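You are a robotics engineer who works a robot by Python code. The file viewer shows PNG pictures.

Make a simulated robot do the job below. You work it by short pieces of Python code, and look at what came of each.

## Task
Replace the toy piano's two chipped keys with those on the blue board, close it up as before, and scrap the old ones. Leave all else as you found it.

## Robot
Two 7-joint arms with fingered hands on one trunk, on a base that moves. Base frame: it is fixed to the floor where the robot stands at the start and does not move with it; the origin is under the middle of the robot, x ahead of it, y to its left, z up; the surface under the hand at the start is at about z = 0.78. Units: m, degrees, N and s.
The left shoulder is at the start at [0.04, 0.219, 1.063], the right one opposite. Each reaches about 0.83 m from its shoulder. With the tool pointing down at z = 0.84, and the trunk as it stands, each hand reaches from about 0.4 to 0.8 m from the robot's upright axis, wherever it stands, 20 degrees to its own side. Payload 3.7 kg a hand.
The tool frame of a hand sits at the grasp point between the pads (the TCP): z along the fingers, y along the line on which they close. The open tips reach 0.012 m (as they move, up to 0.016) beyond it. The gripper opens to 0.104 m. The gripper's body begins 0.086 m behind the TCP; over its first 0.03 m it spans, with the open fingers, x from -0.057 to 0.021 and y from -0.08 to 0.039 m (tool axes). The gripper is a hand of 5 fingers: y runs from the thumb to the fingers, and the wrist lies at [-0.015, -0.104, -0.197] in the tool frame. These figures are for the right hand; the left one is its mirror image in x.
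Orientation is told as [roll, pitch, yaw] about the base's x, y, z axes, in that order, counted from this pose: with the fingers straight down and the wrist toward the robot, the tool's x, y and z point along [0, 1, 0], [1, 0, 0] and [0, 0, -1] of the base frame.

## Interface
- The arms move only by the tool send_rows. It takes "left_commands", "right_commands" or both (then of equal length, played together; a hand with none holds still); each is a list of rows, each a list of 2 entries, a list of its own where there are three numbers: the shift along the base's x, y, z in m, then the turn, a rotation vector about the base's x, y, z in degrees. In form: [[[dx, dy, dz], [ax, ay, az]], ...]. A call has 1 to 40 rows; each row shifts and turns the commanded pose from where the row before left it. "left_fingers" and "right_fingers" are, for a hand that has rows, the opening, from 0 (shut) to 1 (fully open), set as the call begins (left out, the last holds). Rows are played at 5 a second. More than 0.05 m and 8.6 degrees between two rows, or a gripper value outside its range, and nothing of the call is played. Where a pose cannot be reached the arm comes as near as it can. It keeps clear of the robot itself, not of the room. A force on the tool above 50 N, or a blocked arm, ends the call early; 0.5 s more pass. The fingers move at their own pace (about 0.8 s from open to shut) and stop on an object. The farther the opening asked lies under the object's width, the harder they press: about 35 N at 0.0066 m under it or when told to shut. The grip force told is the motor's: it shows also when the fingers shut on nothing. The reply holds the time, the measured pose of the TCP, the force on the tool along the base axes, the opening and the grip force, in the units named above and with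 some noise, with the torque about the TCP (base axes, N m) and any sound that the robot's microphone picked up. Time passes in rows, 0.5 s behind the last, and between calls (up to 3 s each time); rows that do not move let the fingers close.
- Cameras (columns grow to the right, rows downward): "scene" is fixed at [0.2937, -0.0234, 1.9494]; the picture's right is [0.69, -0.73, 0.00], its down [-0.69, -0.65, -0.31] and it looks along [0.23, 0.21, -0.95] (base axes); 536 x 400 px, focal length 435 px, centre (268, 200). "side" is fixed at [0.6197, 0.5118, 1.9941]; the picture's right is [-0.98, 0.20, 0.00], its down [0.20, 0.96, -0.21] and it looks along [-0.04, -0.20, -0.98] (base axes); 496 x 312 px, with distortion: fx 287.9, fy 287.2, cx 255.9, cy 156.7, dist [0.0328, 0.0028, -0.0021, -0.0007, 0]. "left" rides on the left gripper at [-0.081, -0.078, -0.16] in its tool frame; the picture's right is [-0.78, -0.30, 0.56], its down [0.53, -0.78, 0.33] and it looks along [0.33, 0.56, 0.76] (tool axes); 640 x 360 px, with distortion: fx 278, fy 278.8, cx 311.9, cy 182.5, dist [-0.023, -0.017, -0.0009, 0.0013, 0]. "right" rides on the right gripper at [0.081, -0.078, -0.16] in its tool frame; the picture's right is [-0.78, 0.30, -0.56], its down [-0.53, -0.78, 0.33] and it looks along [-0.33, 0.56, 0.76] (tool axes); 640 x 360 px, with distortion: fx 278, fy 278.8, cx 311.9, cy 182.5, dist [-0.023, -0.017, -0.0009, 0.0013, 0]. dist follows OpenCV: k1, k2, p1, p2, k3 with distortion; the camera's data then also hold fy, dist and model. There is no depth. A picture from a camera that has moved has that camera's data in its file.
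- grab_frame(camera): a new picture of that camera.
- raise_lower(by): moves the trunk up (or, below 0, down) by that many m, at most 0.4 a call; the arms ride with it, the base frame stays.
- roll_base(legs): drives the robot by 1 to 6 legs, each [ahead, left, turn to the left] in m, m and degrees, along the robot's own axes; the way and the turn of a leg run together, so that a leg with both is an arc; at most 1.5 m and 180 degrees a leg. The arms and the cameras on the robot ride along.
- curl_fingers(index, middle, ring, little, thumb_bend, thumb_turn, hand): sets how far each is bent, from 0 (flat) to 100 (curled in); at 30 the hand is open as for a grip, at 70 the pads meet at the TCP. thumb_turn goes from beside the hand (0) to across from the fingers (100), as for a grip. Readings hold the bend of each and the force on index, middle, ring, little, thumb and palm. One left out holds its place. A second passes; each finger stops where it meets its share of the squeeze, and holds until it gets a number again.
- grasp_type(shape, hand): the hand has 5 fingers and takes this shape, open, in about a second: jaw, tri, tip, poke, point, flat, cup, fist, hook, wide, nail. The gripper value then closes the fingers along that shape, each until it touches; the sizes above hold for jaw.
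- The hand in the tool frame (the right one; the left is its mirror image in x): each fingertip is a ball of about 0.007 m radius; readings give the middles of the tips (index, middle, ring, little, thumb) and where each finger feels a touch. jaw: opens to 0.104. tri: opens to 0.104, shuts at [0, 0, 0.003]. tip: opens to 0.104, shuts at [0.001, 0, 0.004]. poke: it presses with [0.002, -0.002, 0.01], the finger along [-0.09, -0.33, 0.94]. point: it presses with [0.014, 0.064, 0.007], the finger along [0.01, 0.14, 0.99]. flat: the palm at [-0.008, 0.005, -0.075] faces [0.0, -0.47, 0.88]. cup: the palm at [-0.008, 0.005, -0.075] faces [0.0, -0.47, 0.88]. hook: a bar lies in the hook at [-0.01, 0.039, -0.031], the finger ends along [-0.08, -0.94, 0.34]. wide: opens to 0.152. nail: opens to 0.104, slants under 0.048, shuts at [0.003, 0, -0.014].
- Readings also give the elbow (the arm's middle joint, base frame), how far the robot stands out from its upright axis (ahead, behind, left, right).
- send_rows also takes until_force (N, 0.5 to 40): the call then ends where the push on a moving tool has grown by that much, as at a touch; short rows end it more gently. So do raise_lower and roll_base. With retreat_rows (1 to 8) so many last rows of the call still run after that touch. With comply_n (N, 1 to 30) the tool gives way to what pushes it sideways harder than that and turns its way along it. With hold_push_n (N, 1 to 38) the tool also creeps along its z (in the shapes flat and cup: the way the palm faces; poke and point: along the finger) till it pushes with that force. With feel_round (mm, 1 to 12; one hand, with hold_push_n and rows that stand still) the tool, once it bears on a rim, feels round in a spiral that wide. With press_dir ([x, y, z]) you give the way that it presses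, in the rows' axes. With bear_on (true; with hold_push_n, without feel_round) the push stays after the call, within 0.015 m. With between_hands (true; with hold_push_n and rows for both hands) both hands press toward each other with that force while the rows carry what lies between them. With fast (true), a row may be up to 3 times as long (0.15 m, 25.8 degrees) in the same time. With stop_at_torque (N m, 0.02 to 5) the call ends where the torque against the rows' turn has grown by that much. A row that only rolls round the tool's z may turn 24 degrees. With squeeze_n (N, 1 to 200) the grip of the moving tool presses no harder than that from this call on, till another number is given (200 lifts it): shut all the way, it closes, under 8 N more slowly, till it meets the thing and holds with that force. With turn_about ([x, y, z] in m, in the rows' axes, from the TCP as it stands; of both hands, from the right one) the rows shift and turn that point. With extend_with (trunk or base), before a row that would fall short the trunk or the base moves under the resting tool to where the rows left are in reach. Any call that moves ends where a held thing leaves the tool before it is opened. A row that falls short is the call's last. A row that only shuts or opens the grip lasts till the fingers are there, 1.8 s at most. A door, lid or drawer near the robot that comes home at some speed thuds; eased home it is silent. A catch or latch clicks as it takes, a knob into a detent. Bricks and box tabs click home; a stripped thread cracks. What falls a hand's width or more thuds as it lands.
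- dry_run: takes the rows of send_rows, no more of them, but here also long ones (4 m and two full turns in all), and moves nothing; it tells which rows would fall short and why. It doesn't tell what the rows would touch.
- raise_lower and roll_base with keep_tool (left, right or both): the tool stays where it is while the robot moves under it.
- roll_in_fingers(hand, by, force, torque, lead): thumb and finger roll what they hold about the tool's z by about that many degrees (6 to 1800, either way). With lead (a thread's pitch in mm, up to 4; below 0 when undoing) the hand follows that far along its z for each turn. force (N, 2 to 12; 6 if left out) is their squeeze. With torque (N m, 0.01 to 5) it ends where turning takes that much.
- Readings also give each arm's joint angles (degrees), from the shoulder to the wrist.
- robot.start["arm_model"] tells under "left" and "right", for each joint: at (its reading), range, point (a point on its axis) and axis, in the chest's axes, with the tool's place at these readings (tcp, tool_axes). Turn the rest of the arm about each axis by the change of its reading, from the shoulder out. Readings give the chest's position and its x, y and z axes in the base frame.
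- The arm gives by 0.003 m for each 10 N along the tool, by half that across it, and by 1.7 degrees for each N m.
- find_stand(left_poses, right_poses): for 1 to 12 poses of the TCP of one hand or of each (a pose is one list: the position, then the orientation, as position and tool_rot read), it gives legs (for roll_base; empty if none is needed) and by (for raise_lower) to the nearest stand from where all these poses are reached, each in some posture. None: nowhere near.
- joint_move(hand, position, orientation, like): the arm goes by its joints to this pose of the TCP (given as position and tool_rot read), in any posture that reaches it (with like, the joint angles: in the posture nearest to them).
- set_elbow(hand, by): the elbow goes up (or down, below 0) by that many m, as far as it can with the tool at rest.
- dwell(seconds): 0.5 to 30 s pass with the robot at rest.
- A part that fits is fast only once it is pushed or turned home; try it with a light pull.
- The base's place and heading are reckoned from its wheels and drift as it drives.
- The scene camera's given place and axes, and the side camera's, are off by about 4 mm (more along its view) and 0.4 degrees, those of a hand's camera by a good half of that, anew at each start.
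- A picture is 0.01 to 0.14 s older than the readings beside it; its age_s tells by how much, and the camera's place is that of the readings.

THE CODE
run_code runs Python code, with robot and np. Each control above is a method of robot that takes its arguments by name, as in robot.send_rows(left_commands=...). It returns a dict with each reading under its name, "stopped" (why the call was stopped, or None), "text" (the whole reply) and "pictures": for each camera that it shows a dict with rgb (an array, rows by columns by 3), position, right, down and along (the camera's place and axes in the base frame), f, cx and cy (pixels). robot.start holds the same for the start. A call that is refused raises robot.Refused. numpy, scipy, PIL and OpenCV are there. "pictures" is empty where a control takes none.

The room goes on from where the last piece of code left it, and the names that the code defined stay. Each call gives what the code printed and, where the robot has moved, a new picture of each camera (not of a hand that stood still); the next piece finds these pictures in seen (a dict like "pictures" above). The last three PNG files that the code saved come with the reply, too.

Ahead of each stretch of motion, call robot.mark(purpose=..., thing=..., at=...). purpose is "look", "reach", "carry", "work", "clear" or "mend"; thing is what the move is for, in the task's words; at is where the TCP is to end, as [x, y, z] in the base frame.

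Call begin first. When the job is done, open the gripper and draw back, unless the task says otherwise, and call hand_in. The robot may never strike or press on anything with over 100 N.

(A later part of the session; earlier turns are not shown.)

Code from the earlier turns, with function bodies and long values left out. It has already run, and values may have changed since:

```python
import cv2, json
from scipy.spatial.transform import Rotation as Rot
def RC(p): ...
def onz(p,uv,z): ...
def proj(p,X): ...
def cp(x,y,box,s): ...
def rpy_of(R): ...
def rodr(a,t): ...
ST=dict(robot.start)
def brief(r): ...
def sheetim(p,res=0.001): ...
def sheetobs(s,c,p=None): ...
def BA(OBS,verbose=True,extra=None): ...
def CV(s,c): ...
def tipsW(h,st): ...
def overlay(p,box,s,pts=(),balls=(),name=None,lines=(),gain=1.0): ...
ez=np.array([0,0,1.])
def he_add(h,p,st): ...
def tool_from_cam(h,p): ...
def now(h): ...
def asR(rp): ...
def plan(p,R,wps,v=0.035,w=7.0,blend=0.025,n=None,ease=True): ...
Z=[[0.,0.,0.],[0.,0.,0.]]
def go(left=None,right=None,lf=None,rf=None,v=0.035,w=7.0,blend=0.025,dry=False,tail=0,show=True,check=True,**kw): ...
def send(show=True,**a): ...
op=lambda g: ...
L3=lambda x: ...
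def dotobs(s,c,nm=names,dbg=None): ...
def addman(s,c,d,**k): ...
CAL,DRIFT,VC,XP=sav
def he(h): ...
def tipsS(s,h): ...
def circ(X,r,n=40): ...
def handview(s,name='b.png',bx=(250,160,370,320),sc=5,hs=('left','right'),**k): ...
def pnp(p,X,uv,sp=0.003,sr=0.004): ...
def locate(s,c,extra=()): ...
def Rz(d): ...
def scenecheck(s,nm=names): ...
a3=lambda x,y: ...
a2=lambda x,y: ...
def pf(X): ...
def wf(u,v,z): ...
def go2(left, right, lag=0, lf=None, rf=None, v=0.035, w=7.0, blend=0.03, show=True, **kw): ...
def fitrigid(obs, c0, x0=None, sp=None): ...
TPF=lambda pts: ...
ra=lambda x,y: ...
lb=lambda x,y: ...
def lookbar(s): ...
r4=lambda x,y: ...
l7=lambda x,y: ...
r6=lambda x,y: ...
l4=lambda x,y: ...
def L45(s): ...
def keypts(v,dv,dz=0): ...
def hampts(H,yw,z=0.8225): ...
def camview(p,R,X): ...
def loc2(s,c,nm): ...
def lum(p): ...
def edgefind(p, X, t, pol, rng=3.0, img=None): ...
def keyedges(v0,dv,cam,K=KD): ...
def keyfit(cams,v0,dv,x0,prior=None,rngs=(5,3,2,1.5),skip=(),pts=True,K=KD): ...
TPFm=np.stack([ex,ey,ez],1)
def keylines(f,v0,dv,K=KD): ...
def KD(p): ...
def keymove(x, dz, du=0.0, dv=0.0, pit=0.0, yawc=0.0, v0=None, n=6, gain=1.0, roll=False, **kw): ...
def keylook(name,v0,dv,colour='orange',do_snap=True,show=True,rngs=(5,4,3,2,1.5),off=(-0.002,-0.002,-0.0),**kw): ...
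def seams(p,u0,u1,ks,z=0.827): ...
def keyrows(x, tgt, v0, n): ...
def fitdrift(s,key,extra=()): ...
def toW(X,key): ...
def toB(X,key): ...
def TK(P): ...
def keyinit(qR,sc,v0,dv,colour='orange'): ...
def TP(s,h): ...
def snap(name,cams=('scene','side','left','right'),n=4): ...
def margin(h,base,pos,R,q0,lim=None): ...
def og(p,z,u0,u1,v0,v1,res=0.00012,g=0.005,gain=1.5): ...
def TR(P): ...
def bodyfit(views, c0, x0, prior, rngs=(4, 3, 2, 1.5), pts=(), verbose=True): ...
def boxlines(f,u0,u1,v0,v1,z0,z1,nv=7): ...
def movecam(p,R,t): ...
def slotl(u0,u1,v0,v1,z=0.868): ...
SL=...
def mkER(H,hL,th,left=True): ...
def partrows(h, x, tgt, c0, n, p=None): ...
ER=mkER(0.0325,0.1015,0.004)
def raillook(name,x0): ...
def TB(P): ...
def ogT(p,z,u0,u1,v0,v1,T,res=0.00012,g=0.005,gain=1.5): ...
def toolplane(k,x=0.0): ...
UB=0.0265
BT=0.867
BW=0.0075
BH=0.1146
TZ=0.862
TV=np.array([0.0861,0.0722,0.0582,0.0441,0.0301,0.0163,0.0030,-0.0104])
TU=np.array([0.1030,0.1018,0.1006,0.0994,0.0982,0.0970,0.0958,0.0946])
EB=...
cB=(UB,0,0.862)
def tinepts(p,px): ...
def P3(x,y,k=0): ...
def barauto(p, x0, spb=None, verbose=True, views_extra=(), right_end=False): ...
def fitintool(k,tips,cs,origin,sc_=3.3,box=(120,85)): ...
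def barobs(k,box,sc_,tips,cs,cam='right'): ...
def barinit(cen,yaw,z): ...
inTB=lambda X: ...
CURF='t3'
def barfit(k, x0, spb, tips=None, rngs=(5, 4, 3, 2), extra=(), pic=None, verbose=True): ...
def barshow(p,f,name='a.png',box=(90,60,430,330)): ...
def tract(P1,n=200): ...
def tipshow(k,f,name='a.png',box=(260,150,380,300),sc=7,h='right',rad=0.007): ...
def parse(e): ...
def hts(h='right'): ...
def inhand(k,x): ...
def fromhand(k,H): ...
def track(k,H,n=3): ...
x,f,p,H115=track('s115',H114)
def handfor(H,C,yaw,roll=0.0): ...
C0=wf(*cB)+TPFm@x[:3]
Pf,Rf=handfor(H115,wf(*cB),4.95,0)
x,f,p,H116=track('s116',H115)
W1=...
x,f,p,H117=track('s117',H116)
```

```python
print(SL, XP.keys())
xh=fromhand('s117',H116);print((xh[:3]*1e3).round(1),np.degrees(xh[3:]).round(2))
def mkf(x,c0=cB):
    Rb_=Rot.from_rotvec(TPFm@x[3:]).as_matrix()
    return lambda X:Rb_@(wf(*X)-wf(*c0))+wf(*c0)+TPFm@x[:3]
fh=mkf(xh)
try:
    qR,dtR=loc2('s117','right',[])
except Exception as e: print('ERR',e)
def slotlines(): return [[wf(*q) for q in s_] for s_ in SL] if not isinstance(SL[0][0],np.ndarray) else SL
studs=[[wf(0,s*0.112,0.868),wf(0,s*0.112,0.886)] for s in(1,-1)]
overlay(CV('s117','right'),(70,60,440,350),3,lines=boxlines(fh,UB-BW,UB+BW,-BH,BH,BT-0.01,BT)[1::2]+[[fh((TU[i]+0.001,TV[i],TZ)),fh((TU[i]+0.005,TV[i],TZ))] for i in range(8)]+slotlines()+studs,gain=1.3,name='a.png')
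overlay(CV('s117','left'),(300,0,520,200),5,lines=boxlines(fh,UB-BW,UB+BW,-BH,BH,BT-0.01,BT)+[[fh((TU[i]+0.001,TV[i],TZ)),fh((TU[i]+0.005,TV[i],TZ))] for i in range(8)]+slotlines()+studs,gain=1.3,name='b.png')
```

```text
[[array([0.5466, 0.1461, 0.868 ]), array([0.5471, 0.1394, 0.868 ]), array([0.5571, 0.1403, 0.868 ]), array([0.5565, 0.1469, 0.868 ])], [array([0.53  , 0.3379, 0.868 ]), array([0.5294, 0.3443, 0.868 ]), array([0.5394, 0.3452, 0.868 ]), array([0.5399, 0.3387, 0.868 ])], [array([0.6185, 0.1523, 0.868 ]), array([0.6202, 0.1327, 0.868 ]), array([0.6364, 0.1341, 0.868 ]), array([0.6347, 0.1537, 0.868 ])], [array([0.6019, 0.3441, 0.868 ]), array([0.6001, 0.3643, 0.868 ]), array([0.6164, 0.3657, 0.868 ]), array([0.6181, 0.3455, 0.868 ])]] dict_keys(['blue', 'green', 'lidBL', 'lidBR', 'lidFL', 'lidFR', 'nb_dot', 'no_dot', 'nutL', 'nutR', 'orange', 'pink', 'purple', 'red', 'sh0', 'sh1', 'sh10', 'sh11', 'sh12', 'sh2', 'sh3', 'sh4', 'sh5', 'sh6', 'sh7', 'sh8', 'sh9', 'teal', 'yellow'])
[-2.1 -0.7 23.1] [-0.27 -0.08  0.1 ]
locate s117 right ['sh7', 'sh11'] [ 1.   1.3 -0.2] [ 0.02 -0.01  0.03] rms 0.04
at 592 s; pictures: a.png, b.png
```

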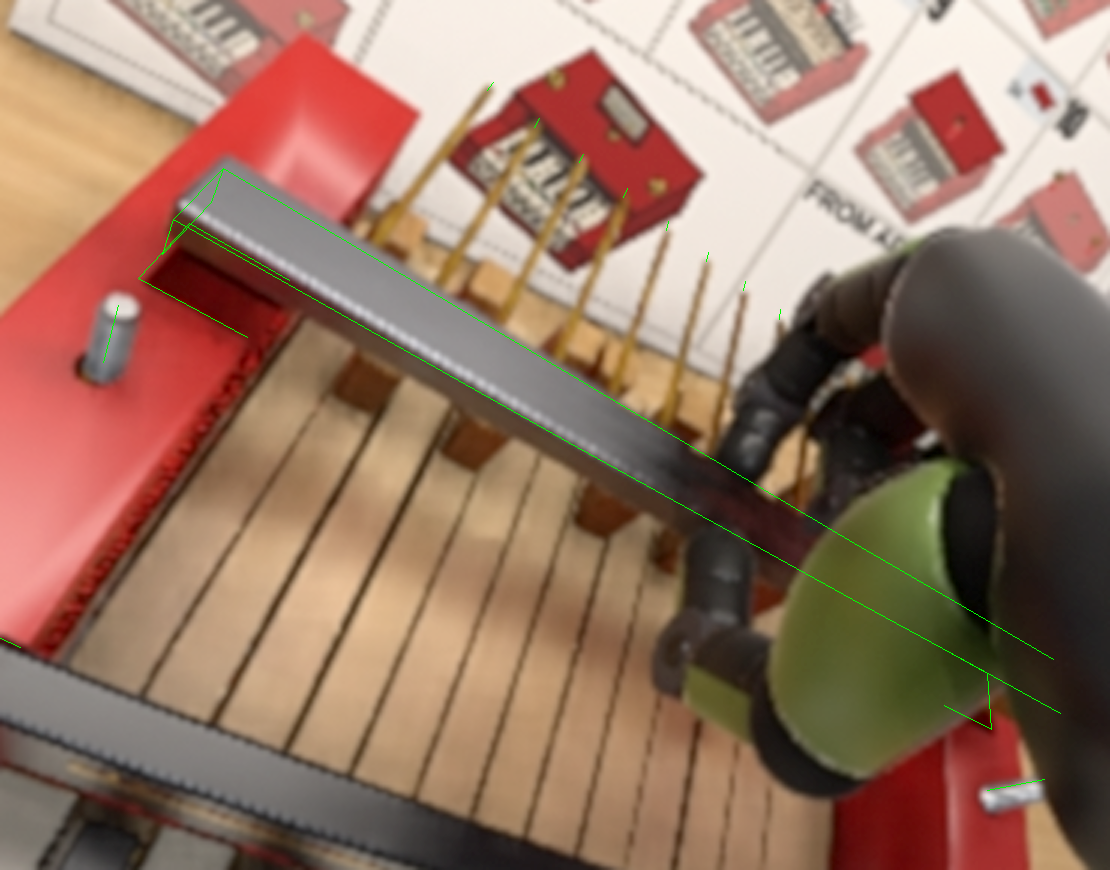

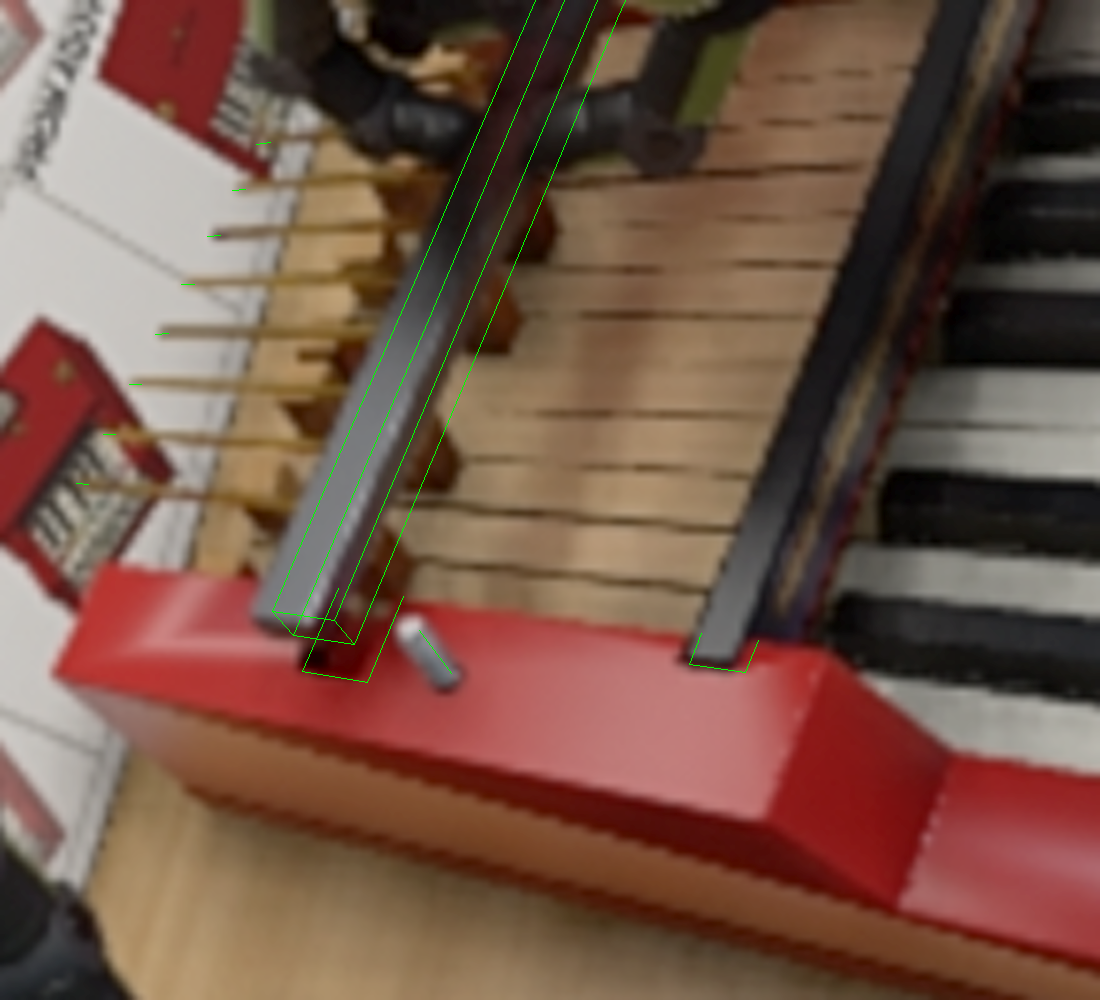

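```python
print(EB,ER)
qL,dtL=loc2('s117','left',['red','orange','yellow','green','teal','blue','purple','pink'])
overlay(qL,(340,95,420,150),12,lines=slotlines()+studs,gain=1.5,name='a.png')
overlay(CV('s117','right'),(85,100,195,200),9,lines=slotlines()+studs,gain=1.5,name='b.png')
overlay(CV('s117','right'),(370,280,440,345),12,lines=slotlines()+studs,gain=1.5,name='c.png')
```

```text
[((0.034, 0.092, 0.867), (0.034, 0.111, 0.867), 4, (-1, 0, 0), 'tb'), ((0.034, 0.079, 0.867), (0.034, 0.023, 0.867), 5, None, 'tb2'), ((0.019, 0.02, 0.867), (0.019, 0.11, 0.867), 10, (1, 0, 0), 'tf'), ((0.0225, 0.1146, 0.867), (0.0305, 0.1146, 0.867), 3, None, 'te')] [((-0.0455, -0.097, 0.868), (-0.0455, -0.025, 0.868), 8, (1, 0, 0), 'tb'), ((-0.053500000000000006, -0.097, 0.868), (-0.053500000000000006, -0.025, 0.868), 8, (1, 0, 0), 'tf'), ((-0.051500000000000004, -0.1015, 0.868), (-0.0475, -0.1015, 0.868), 3, (0, -1, 0), 'te'), ((-0.053500000000000006, -0.1015, 0.863), (-0.053500000000000006, -0.1015, 0.8405), 5, (0, -1, 0), 've'), ((-0.053500000000000006, -0.1, 0.8355), (-0.053500000000000006, -0.097, 0.8355), 2, (0, 0, -1), 'bf'), ((-0.053500000000000006, 0.1015, 0.864), (-0.053500000000000006, 0.1015, 0.8415), 5, (0, 1, 0), 'vl'), ((-0.053500000000000006, 0.085, 0.868), (-0.053500000000000006, 0.098, 0.868), 3, (1, 0, 0), 'tfl')]
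locate s117 left ['red', 'orange', 'yellow', 'green', 'teal', 'blue', 'purple', 'sh0', 'sh1', 'sh6', 'sh7', 'sh11'] [-0.8  0.  -0.8] [-0.11  0.2   0.02] rms 0.25
at 592 s; pictures: a.png, b.png, c.png
```

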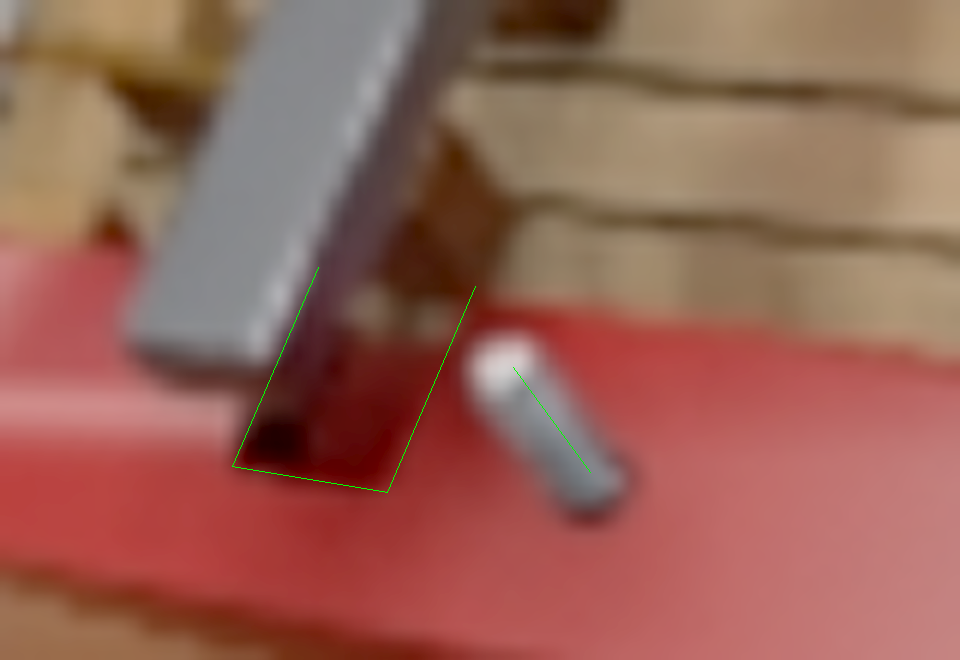

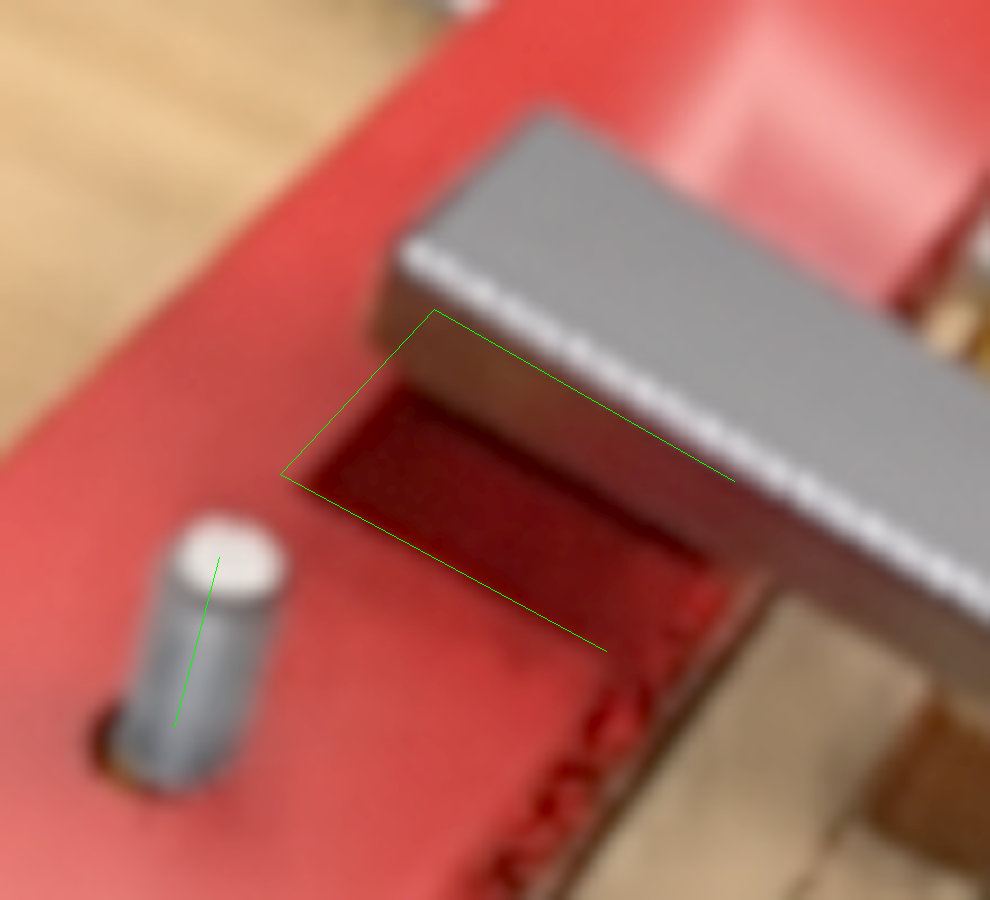

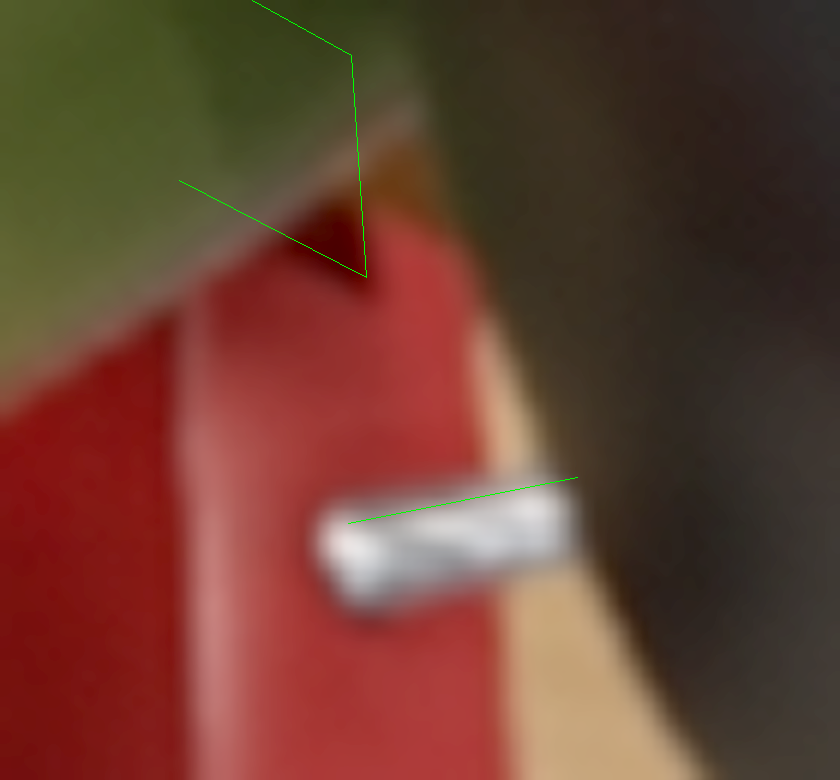

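```python
pR=CV('s117','right');bB=(85,100,195,200);bC=(370,280,440,345)
o=sheetobs('s117','right',pR);o=[q for q in o if q[2] in XP]
Xs=[wf(0.0177,0.1158,0.868),wf(0,0.112,0.886),wf(0.0177,-0.1157,0.868),wf(0,-0.112,0.868),wf(0,-0.112,0.886)]+[XP[q[2]] for q in o]
uv=[cp(303,481,bB,9),cp(229,560,bB,9),cp(375,298,bC,12),cp(362,560,bC,12),cp(555,517,bC,12)]+[q[3] for q in o]
qR,dR_,e=pnp(pR,Xs,uv,sp=0.0015,sr=0.004)
tR=TP('s117','right')[0];dtR=dR_[:3]+np.cross(dR_[3:],tR-pR['position'])
print((TPFm.T@dtR*1e3).round(2),np.degrees(dR_[3:]).round(2),e,(proj(qR,np.array(Xs))-np.array(uv)).round(1).tolist())
for X_,u_,z_ in zip(Xs[:5],uv[:5],(0.868,0.886,0.868,0.868,0.886)): print((pf(onz(qR,u_,z_))*1e3).round(1))
# tine tips clicked in both views
bA=(70,60,440,350);bL=(300,0,520,200)
overlay(qR,(190,75,340,200),7,gain=1.2,name='a.png');overlay(qL,(305,20,400,130),9,gain=1.2,name='b.png')
```

```text
[ 1.36  0.74 -0.61] [-0.34 -0.2   0.29] 0.8091743153531125 [[0.0, 0.4], [-0.2, -0.1], [-0.1, 0.8], [-0.5, -0.4], [2.7, -0.5], [0.3, 0.4], [0.0, -0.2]]
[ 17.9 115.9 868. ]
[ -0.  111.9 886. ]
[  18.4 -115.9  868. ]
[  -0.1 -112.6  868. ]
[  -1.4 -108.4  886. ]
at 592 s; pictures: a.png, b.png
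```

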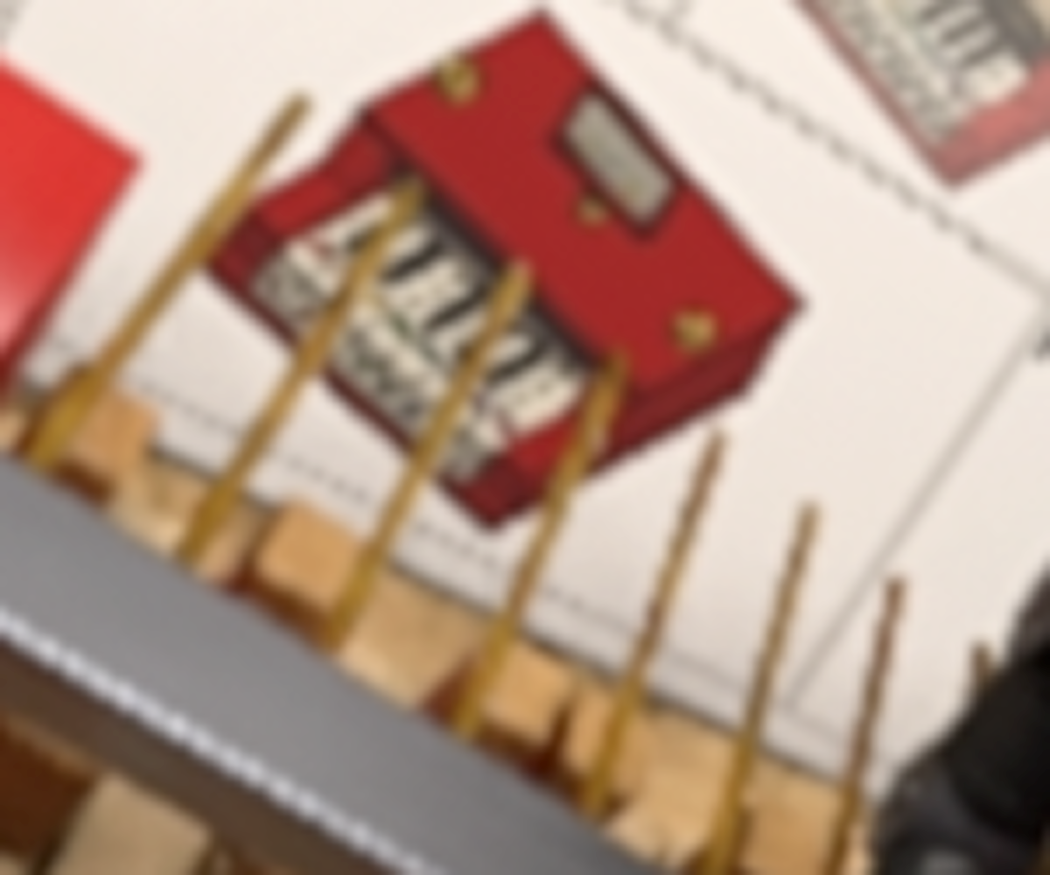

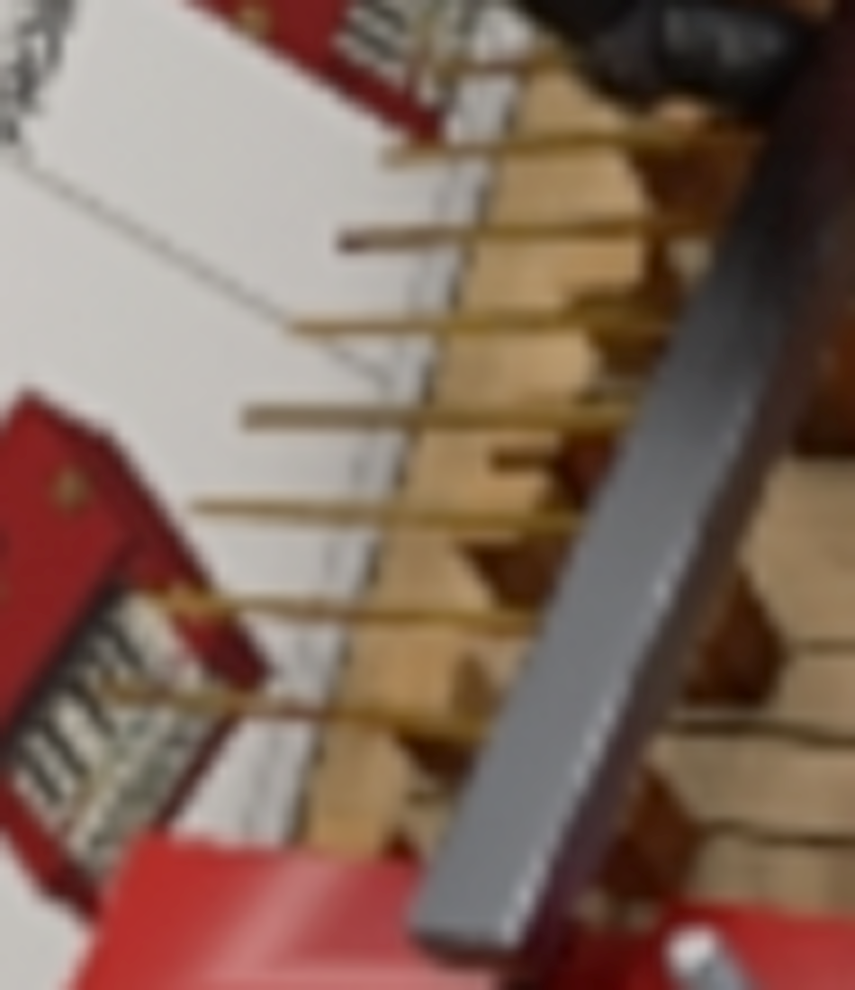

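```python
del Xs[4],uv[4]
qR,dR_,e=pnp(pR,Xs,uv,sp=0.0015,sr=0.004);dtR=dR_[:3]+np.cross(dR_[3:],tR-pR['position'])
print((TPFm.T@dtR*1e3).round(2),np.degrees(dR_[3:]).round(2),e)
# left camera: tie it to the same slot and stud
pL=CV('s117','left');o=dotobs('s117','left',['red','orange','yellow','green','teal','blue','purple'])+sheetobs('s117','left',pL);o=[q for q in o if q[2] in XP]
bD=(340,95,420,150)
qL,dL_,e=pnp(pL,[XP[q[2]] for q in o]+[wf(0,0.112,0.886)]*3,[q[3] for q in o]+[cp(503,365,bD,12)]*3,sp=0.0015,sr=0.003);print(e,(pf(onz(qL,cp(503,365,bD,12),0.886))*1e3).round(1),(pf(onz(qL,cp(233,457,bD,12),0.868))*1e3).round(1))
b1=(190,75);b2=(305,20)
ptsR=[(qR,(TU[i],TV[i],TZ),cp(*t_,b1,7),0.5) for i,t_ in enumerate([(306,93),(416,177),(523,265),(623,350),(720,431),(813,505),(898,577),(984,645)])]
ptsL=[(qL,(TU[i],TV[i],TZ),cp(*t_,b2,9),0.5) for i,t_ in zip(range(2,7),[(192,505),(241,416),(288,327),(337,242),(382,158)])]
ptsC=[(qR,(UB+BW,BH,BT),cp(548,97,bB,9),0.7),(qR,(UB-BW,BH,BT),cp(395,250,bB,9),0.7),(qR,(UB-BW,BH,BT-0.01),cp(364,345,bB,9),0.7),(qL,(UB+BW,BH,BT),cp(120,338,bD,12),0.7)]
ER2=[((0.034,0.092,0.867),(0.034,0.111,0.867),4,None,'tb'),((0.034,0.079,0.867),(0.034,0.023,0.867),5,None,'tb2'),((0.019,0.045,0.867),(0.019,0.11,0.867),8,(1,0,0),'tf'),((0.019,0.025,0.857),(0.019,0.09,0.857),8,None,'bf')]
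EL2=[((0.034,0.11,0.867),(0.034,0.03,0.867),9,None,'Ltb'),((0.019,0.02,0.857),(0.019,0.1,0.857),9,None,'Lbf')]
x,f=bodyfit([(qR,ER2),(qL,EL2)],cB,xh,(xh,np.array([0.004]*3+[0.04]*3)),rngs=(5,3,2,2),pts=ptsR+ptsL+ptsC)
for s in (1,-1): print('end',(pf(f((UB,s*BH,BT-0.01)))*1e3).round(1))
LB=boxlines(f,UB-BW,UB+BW,-BH,BH,BT-0.01,BT)
overlay(qR,bB,8,lines=LB+slotlines(),gain=1.5,name='a.png');overlay(qR,bC,12,lines=LB+slotlines(),gain=1.8,name='b.png');overlay(qL,(330,0,440,150),7,lines=LB+slotlines(),gain=1.5,name='c.png')
```

```text
[ 1.16  0.71 -0.72] [-0.21 -0.23  0.24] 0.3134384667476556
0.2579443091506999 [  0.2 111.9 886. ] [ 33.6 115.9 868. ]
{'tb': (2, -0.27, 0.15), 'tb2': (3, 0.38, 0.05), 'tf': (8, 0.83, 0.11), 'bf': (7, -0.24, 0.99), 'Ltb': (9, 0.53, 0.45), 'Lbf': (8, -0.15, 0.49)} [[0.5, -0.1], [0.2, 0.5], [-0.1, 0.2], [0.2, -0.1], [0.2, -0.4], [0.1, -0.1], [0.2, -0.4], [-0.2, -0.3], [-0.4, 0.2], [-0.4, 0.1], [-0.1, 0.1], [-0.2, -0.1], [-0.1, 0.0], [-0.4, 0.6], [-0.5, 0.5], [-0.7, 1.5], [0.1, -0.7]]
shift mm [-1.09  0.92 22.51] roll,pitch,yaw [ 0.17 -0.96 -0.57]  sd [0.31 0.27 0.47] [0.31 0.26 0.26]
end [ 26.6 115.5 879.8]
end [  24.4 -113.7  879.2]
at 592 s; pictures: a.png, b.png, c.png
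```

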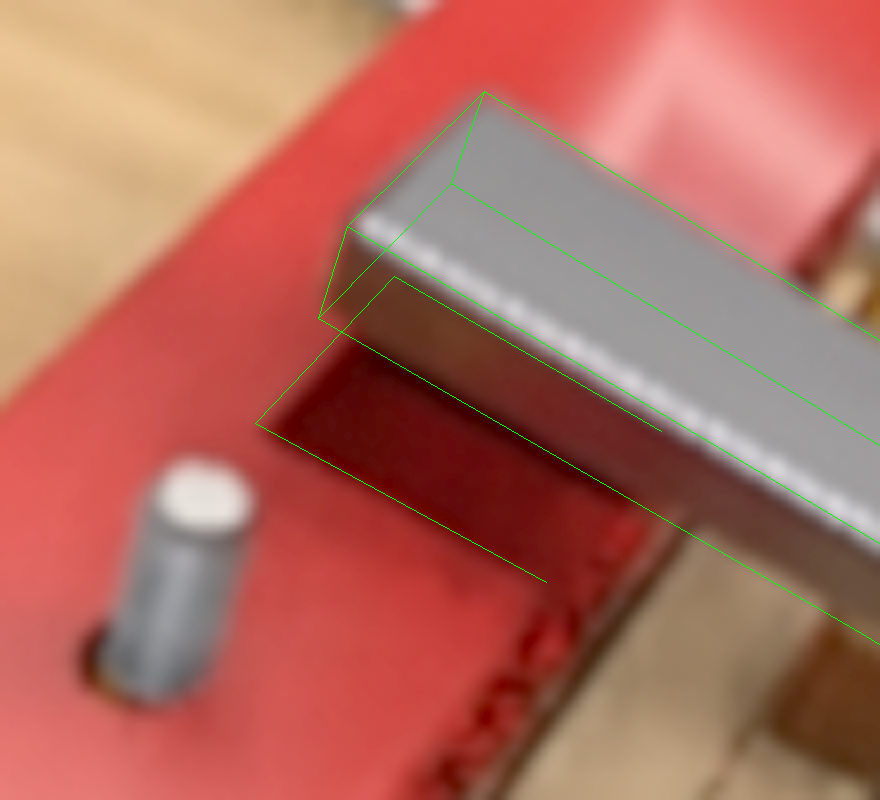

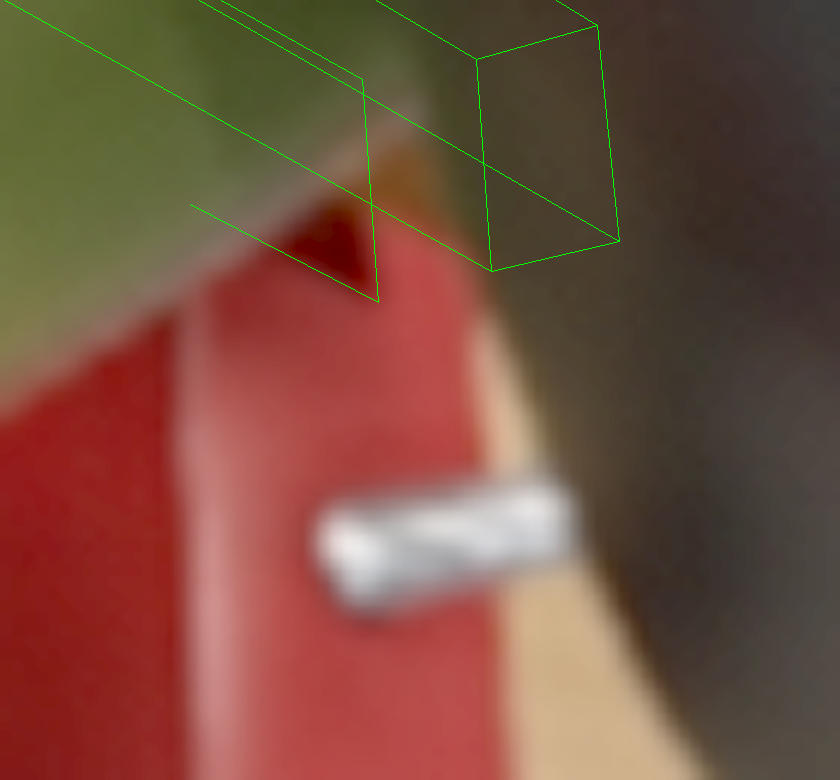

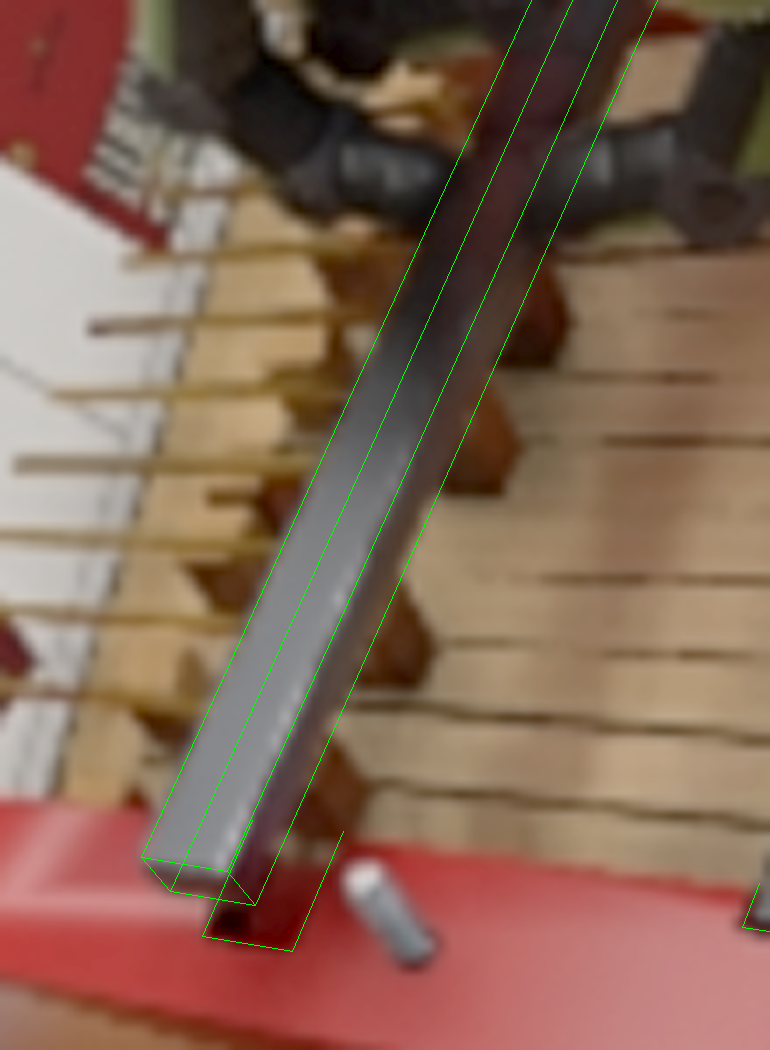

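```python
x117=x.copy()
def inhand2(pT,RT,x):
    Rb_=Rot.from_rotvec(TPFm@x[3:]).as_matrix()@TPFm;C=wf(*cB)+TPFm@x[:3]
    return RT.T@(C-pT),RT.T@Rb_
tgt=[-0.0006,0.0001,0.0132,0,0,0]
rows=partrows('right',x,tgt,cB,5,p=('s117',dtR))
r=send(right_commands=rows+[Z]);hts()
snap('s118')
pR2=CV('s118','right')
def shiftcam(p,d,ref):
    q=dict(p);q['position']=np.array(p['position'])+d[:3]+np.cross(d[3:],np.array(p['position'])-ref);q['right'],q['down'],q['along']=RC(p)@Rot.from_rotvec(d[3:]).as_matrix().T;return q
qR2=shiftcam(pR2,dR_,np.array(pR['position']));qL2=shiftcam(CV('s118','left'),dL_,np.array(pL['position']))
f2=mkf(np.array(tgt));LB=boxlines(f2,UB-BW,UB+BW,-BH,BH,BT-0.01,BT)
overlay(qR2,(80,95,190,195),8,lines=LB+slotlines()+studs,gain=1.5,name='a.png');overlay(qR2,(375,280,445,350),12,lines=LB+slotlines()+studs,gain=1.8,name='b.png');overlay(qL2,(330,60,430,150),9,lines=LB+slotlines()+studs,gain=1.5,name='c.png')
```

```text
move [ 0.4 -0.8 -9.3] [-0.17  0.96  0.57]
t 593.4 stopped: None
  left [0.5511, 0.4714, 0.9504] [0.1, 0.0, -35.1] F [0.6, -0.5, -0.3] T [0.01, 0.03, -0.01] gap 0.0255 gf 0.1 ff [0.0, 0.0, 0.0, 0.0, 0.0, 0.0] 
     q [-44.2, 110.8, 49.7, 104.0, 114.5, -53.8, -16.1] el [0.1935, 0.6316, 1.1477]
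  right [0.6239, 0.2425, 0.865] [-0.6, -10.7, 2.8] F [-0.2, -0.2, -3.7] T [-0.03, 0.02, 0.02] gap 0.0093 gf 10.9 ff [11.2, 0.0, 0.0, 0.0, 12.8, 0.1] 
     q [86.3, 5.2, -90.1, 95.4, -141.4, 93.7, -87.1] el [0.5046, -0.074, 1.0446]
  > right_touch: [[0.0045, 0.0079, -0.0125], -, -, -, [0.0037, -0.0082, -0.0128]]
  > right joints allow a turn about the tool's z of: [90.0, -70.0]
  > stops so far: 1
ball z [879.5 876.7] touch z [878.7, 876.0]
at 593 s; pictures: scene, right, side, a.png, b.png, c.png
```

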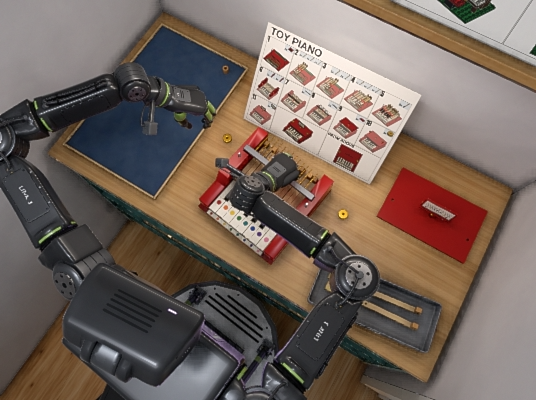

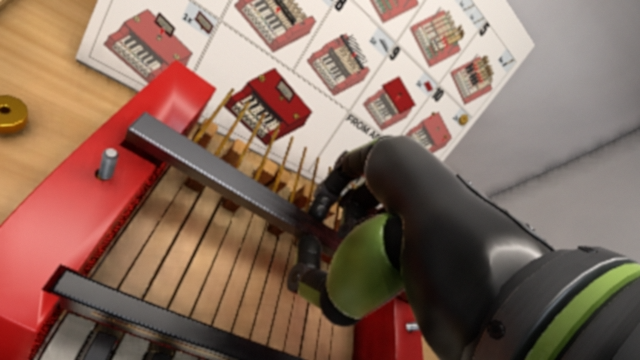

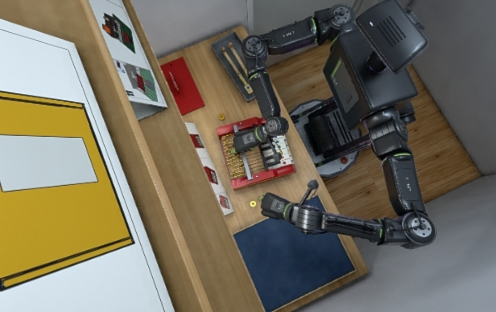

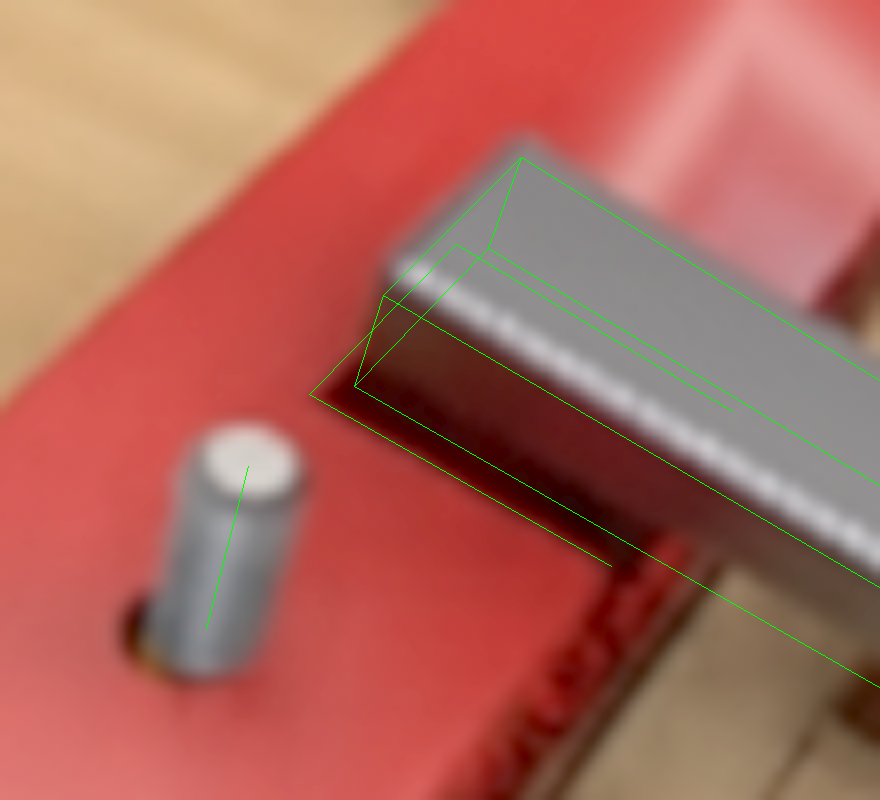

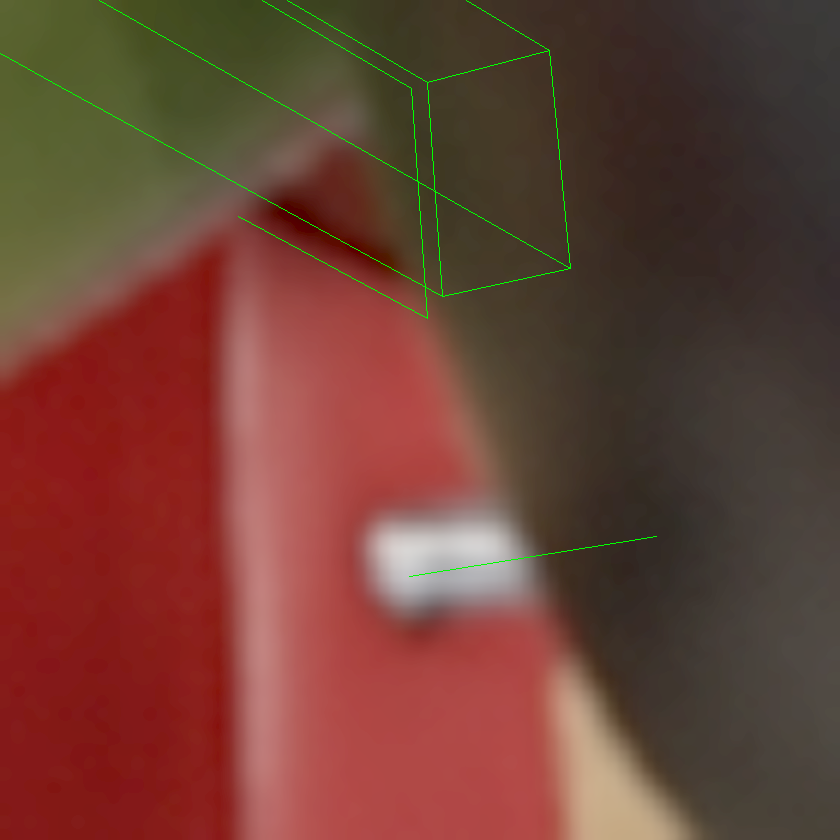

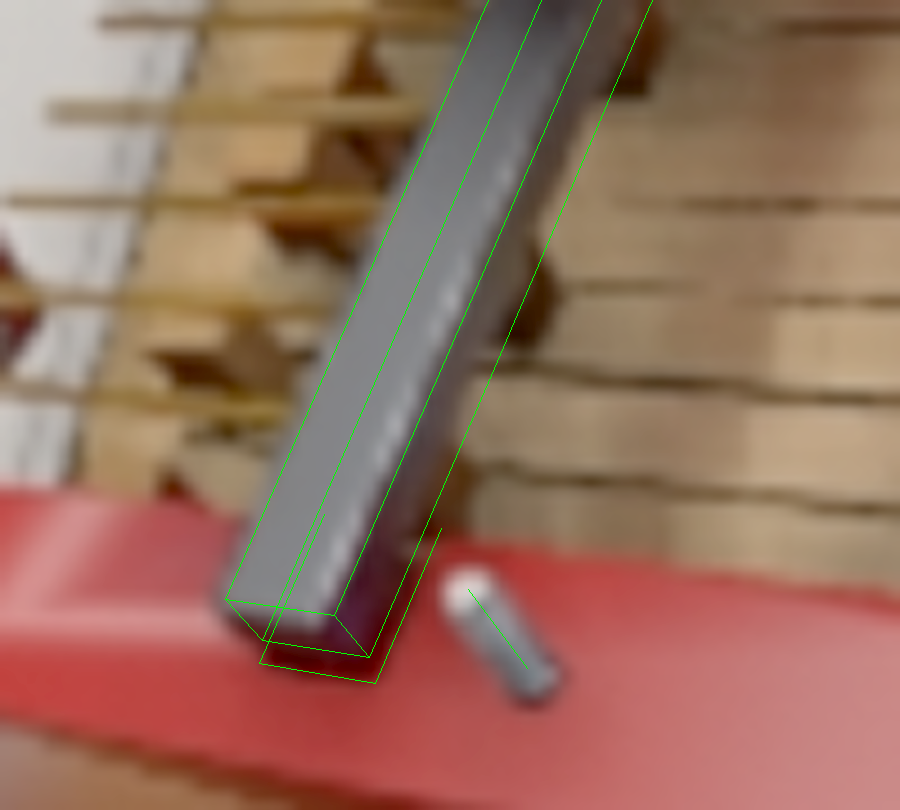

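```python
o=sheetobs('s118','right',pR2);o=[q for q in o if q[2] in XP]
Xs=[wf(0.0179,0.1159,0.868),wf(0,0.112,0.886),wf(0,-0.112,0.868)]+[XP[q[2]] for q in o]
uv=[cp(325,392,(80,95),8),cp(252,462,(80,95),8),cp(415,565,(375,280),12)]+[q[3] for q in o]
qR2,dR2,e=pnp(pR2,Xs,uv,sp=0.0015,sr=0.004);tR2=TP('s118','right')[0];dtR2=dR2[:3]+np.cross(dR2[3:],tR2-pR2['position'])
print((TPFm.T@dtR2*1e3).round(2),np.degrees(dR2[3:]).round(2),e,len(o))
print('right slot front edge',(pf(onz(qR2,cp(330,252,(375,280),12),0.868))*1e3).round(1))
# tine tips: follow by template from s117
def follow(pa,pb,uv,r=4):
    A=cv2.getRectSubPix(pa['rgb'].astype(np.float32)[...,2].copy(),(2*r+1,2*r+1),tuple(map(float,uv)));best=None
    B=pb['rgb'].astype(np.float32)[...,2].copy()
    for dx in np.arange(-6,6.01,0.25):
        for dy in np.arange(-6,6.01,0.25):
            C=cv2.getRectSubPix(B,(2*r+1,2*r+1),(float(uv[0]+dx),float(uv[1]+dy)));c=np.corrcoef(A.ravel(),C.ravel())[0,1]
            if best is None or c>best[0]: best=(c,dx,dy)
    return best
pR_=[];pL_=[]
for q in ptsR:
    b=follow(pR,pR2,q[2])
    if b[0]>0.93: pR_.append((qR2,q[1],q[2]+b[1:],0.5))
    print(np.round(b,2),end=' ')
print()
for q in ptsL:
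    pred=proj(qL2,f2(q[1]))[0]
    A_=dict(rgb=np.roll(CV('s118','left')['rgb'],tuple(-np.round(pred-q[2]).astype(int)[::-1]),(0,1)))
    b=follow(pL,A_,q[2],3)
    if b[0]>0.9: pL_.append((qL2,q[1],q[2]+b[1:]+np.round(pred-q[2]),0.6))
    print(np.round(b,2),end=' ')
pC=[(qR2,(UB+BW,BH,BT),cp(522,132,(80,95),8),0.7),(qR2,(UB-BW,BH,BT),cp(388,265,(80,95),8),0.7),(qL2,(UB+BW,BH,BT),cp(212,603,(330,60),9),0.7)]
print()
x,f=bodyfit([(qR2,ER2),(qL2,EL2)],cB,np.array(tgt,float),(np.array(tgt,float),np.array([0.002]*3+[0.008,0.02,0.015])),rngs=(4,3,2,2),pts=pR_+pL_+pC)
for s in (1,-1): print('end',(pf(f((UB,s*BH,BT-0.01)))*1e3).round(1))
LB=boxlines(f,UB-BW,UB+BW,-BH,BH,BT-0.01,BT)
overlay(qR2,(375,280,445,350),12,lines=LB+slotlines()+studs,gain=2.2,name='b.png')
```

```text
[ 0.6   0.54 -1.12] [-0.07 -0.22  0.07] 0.28548109552218254 4
right slot front edge [  17.3 -104.8  868. ]
[ 0.96 -0.25 -0.25] [ 0.84  4.75 -6.  ] [ 0.72 -4.75 -6.  ] [ 0.61  6.   -6.  ] [ 0.96  0.   -1.75] [ 1.   -0.25  0.  ] [0.88 0.   0.  ] [ 1.   -0.25  0.  ] 
[ 0.99 -0.25  0.75] [ 0.99 -0.75  0.25] [0.88 0.75 0.  ] [ 0.99 -1.    0.25] [ 0.86 -0.5   2.25] 
{'tb': (2, -0.7, 0.08), 'tb2': (4, 0.05, 0.4), 'tf': (8, 0.73, 0.17), 'bf': (6, -0.61, 0.4), 'Ltb': (7, 0.29, 0.6), 'Lbf': (9, -0.05, 0.61)} [[0.4, -0.2], [0.1, 0.8], [0.3, -0.7], [0.1, -1.0], [-0.7, 0.3], [-0.3, -0.1], [-0.4, 0.2], [-0.1, 0.6], [-0.4, 1.0], [0.2, 0.1]]
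shift mm [ 0.86  0.82 12.65] roll,pitch,yaw [ 0.08 -0.14 -0.02]  sd [0.38 0.25 0.56] [0.27 0.33 0.23]
end [ 27.4 115.4 869.8]
end [  27.3 -113.8  869.5]
at 593 s; pictures: b.png
```

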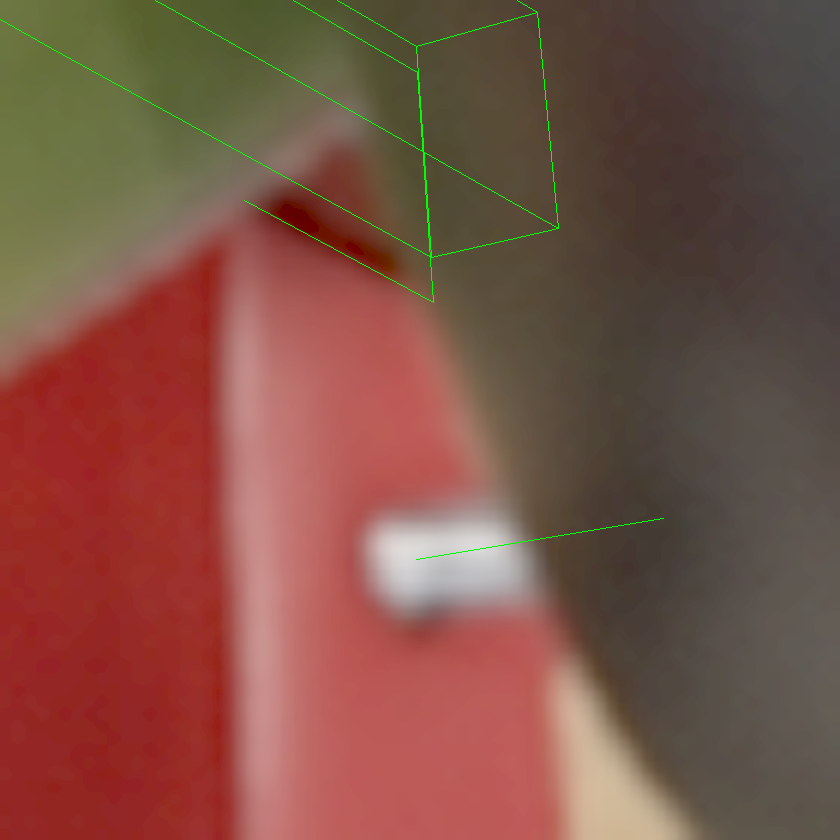

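```python
d=TPFm@np.array([-0.0015,-0.0007,0])
rows=[[L3(d*0.6),[0,0,0]],[L3(d*0.4+ez*-0.0004),[0,0,0]]]+[[[0,0,-0.0012],[0,0,0]]]*2+[[[0,0,-0.002],[0,0,0]]]*4+[[[0,0,-0.001],[0,0,0]]]*4
r=send(right_commands=rows,until_force=2.5);hts()
snap('s119')
qR3=shiftcam(CV('s119','right'),dR2,np.array(pR2['position']));qL3=shiftcam(CV('s119','left'),dL_,np.array(pL['position']))
f2=mkf(np.array([-0.0006,0,0,0,0,0]));LB=boxlines(f2,UB-BW,UB+BW,-BH,BH,BT-0.01,BT)[1::2]
overlay(qR3,(70,60,445,350),3,lines=slotlines()+studs,gain=1.5,name='a.png');overlay(qL3,(300,0,460,160),6,lines=LB+slotlines()+studs,gain=1.5,name='c.png')
```

```text
t 595.3 stopped: stopped in row 7 (right hand): the force on the tool changed by as much as was asked; the commanded pose now lies on the row's line, as far along as the tool got
  left [0.5511, 0.4714, 0.9504] [0.1, 0.0, -35.1] F [0.1, -0.1, 0.0] T [0.0, 0.0, 0.02] gap 0.0255 gf 0.0 ff [0.1, 0.0, 0.1, 0.1, 0.0, 0.0] 
     q [-44.2, 110.9, 49.7, 103.9, 114.5, -53.8, -16.1] el [0.1935, 0.6316, 1.1477]
  right [0.6234, 0.2412, 0.8618] [-0.6, -10.7, 2.8] F [-0.4, -0.1, -2.3] T [0.0, 0.0, 0.02] gap 0.0102 gf 10.4 ff [11.1, 0.0, 0.0, 0.0, 12.6, 0.1] 
     q [86.0, 5.3, -90.6, 95.8, -141.7, 93.6, -86.6] el [0.5026, -0.0736, 1.0424]
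  > right_touch: [[0.0033, 0.008, -0.0136], -, -, -, [0.0031, -0.0088, -0.013]]
  > right joints allow a turn about the tool's z of: [90.0, -70.0]
  > stops so far: 1
  > stopped in row 7 (right hand): the force on the tool changed by as much as was asked; the commanded pose now lies on the row's line, as far along as the tool got
ball z [876.2 874.9] touch z [876.6, 872.9]
at 595 s; pictures: scene, right, side, a.png, c.png
```

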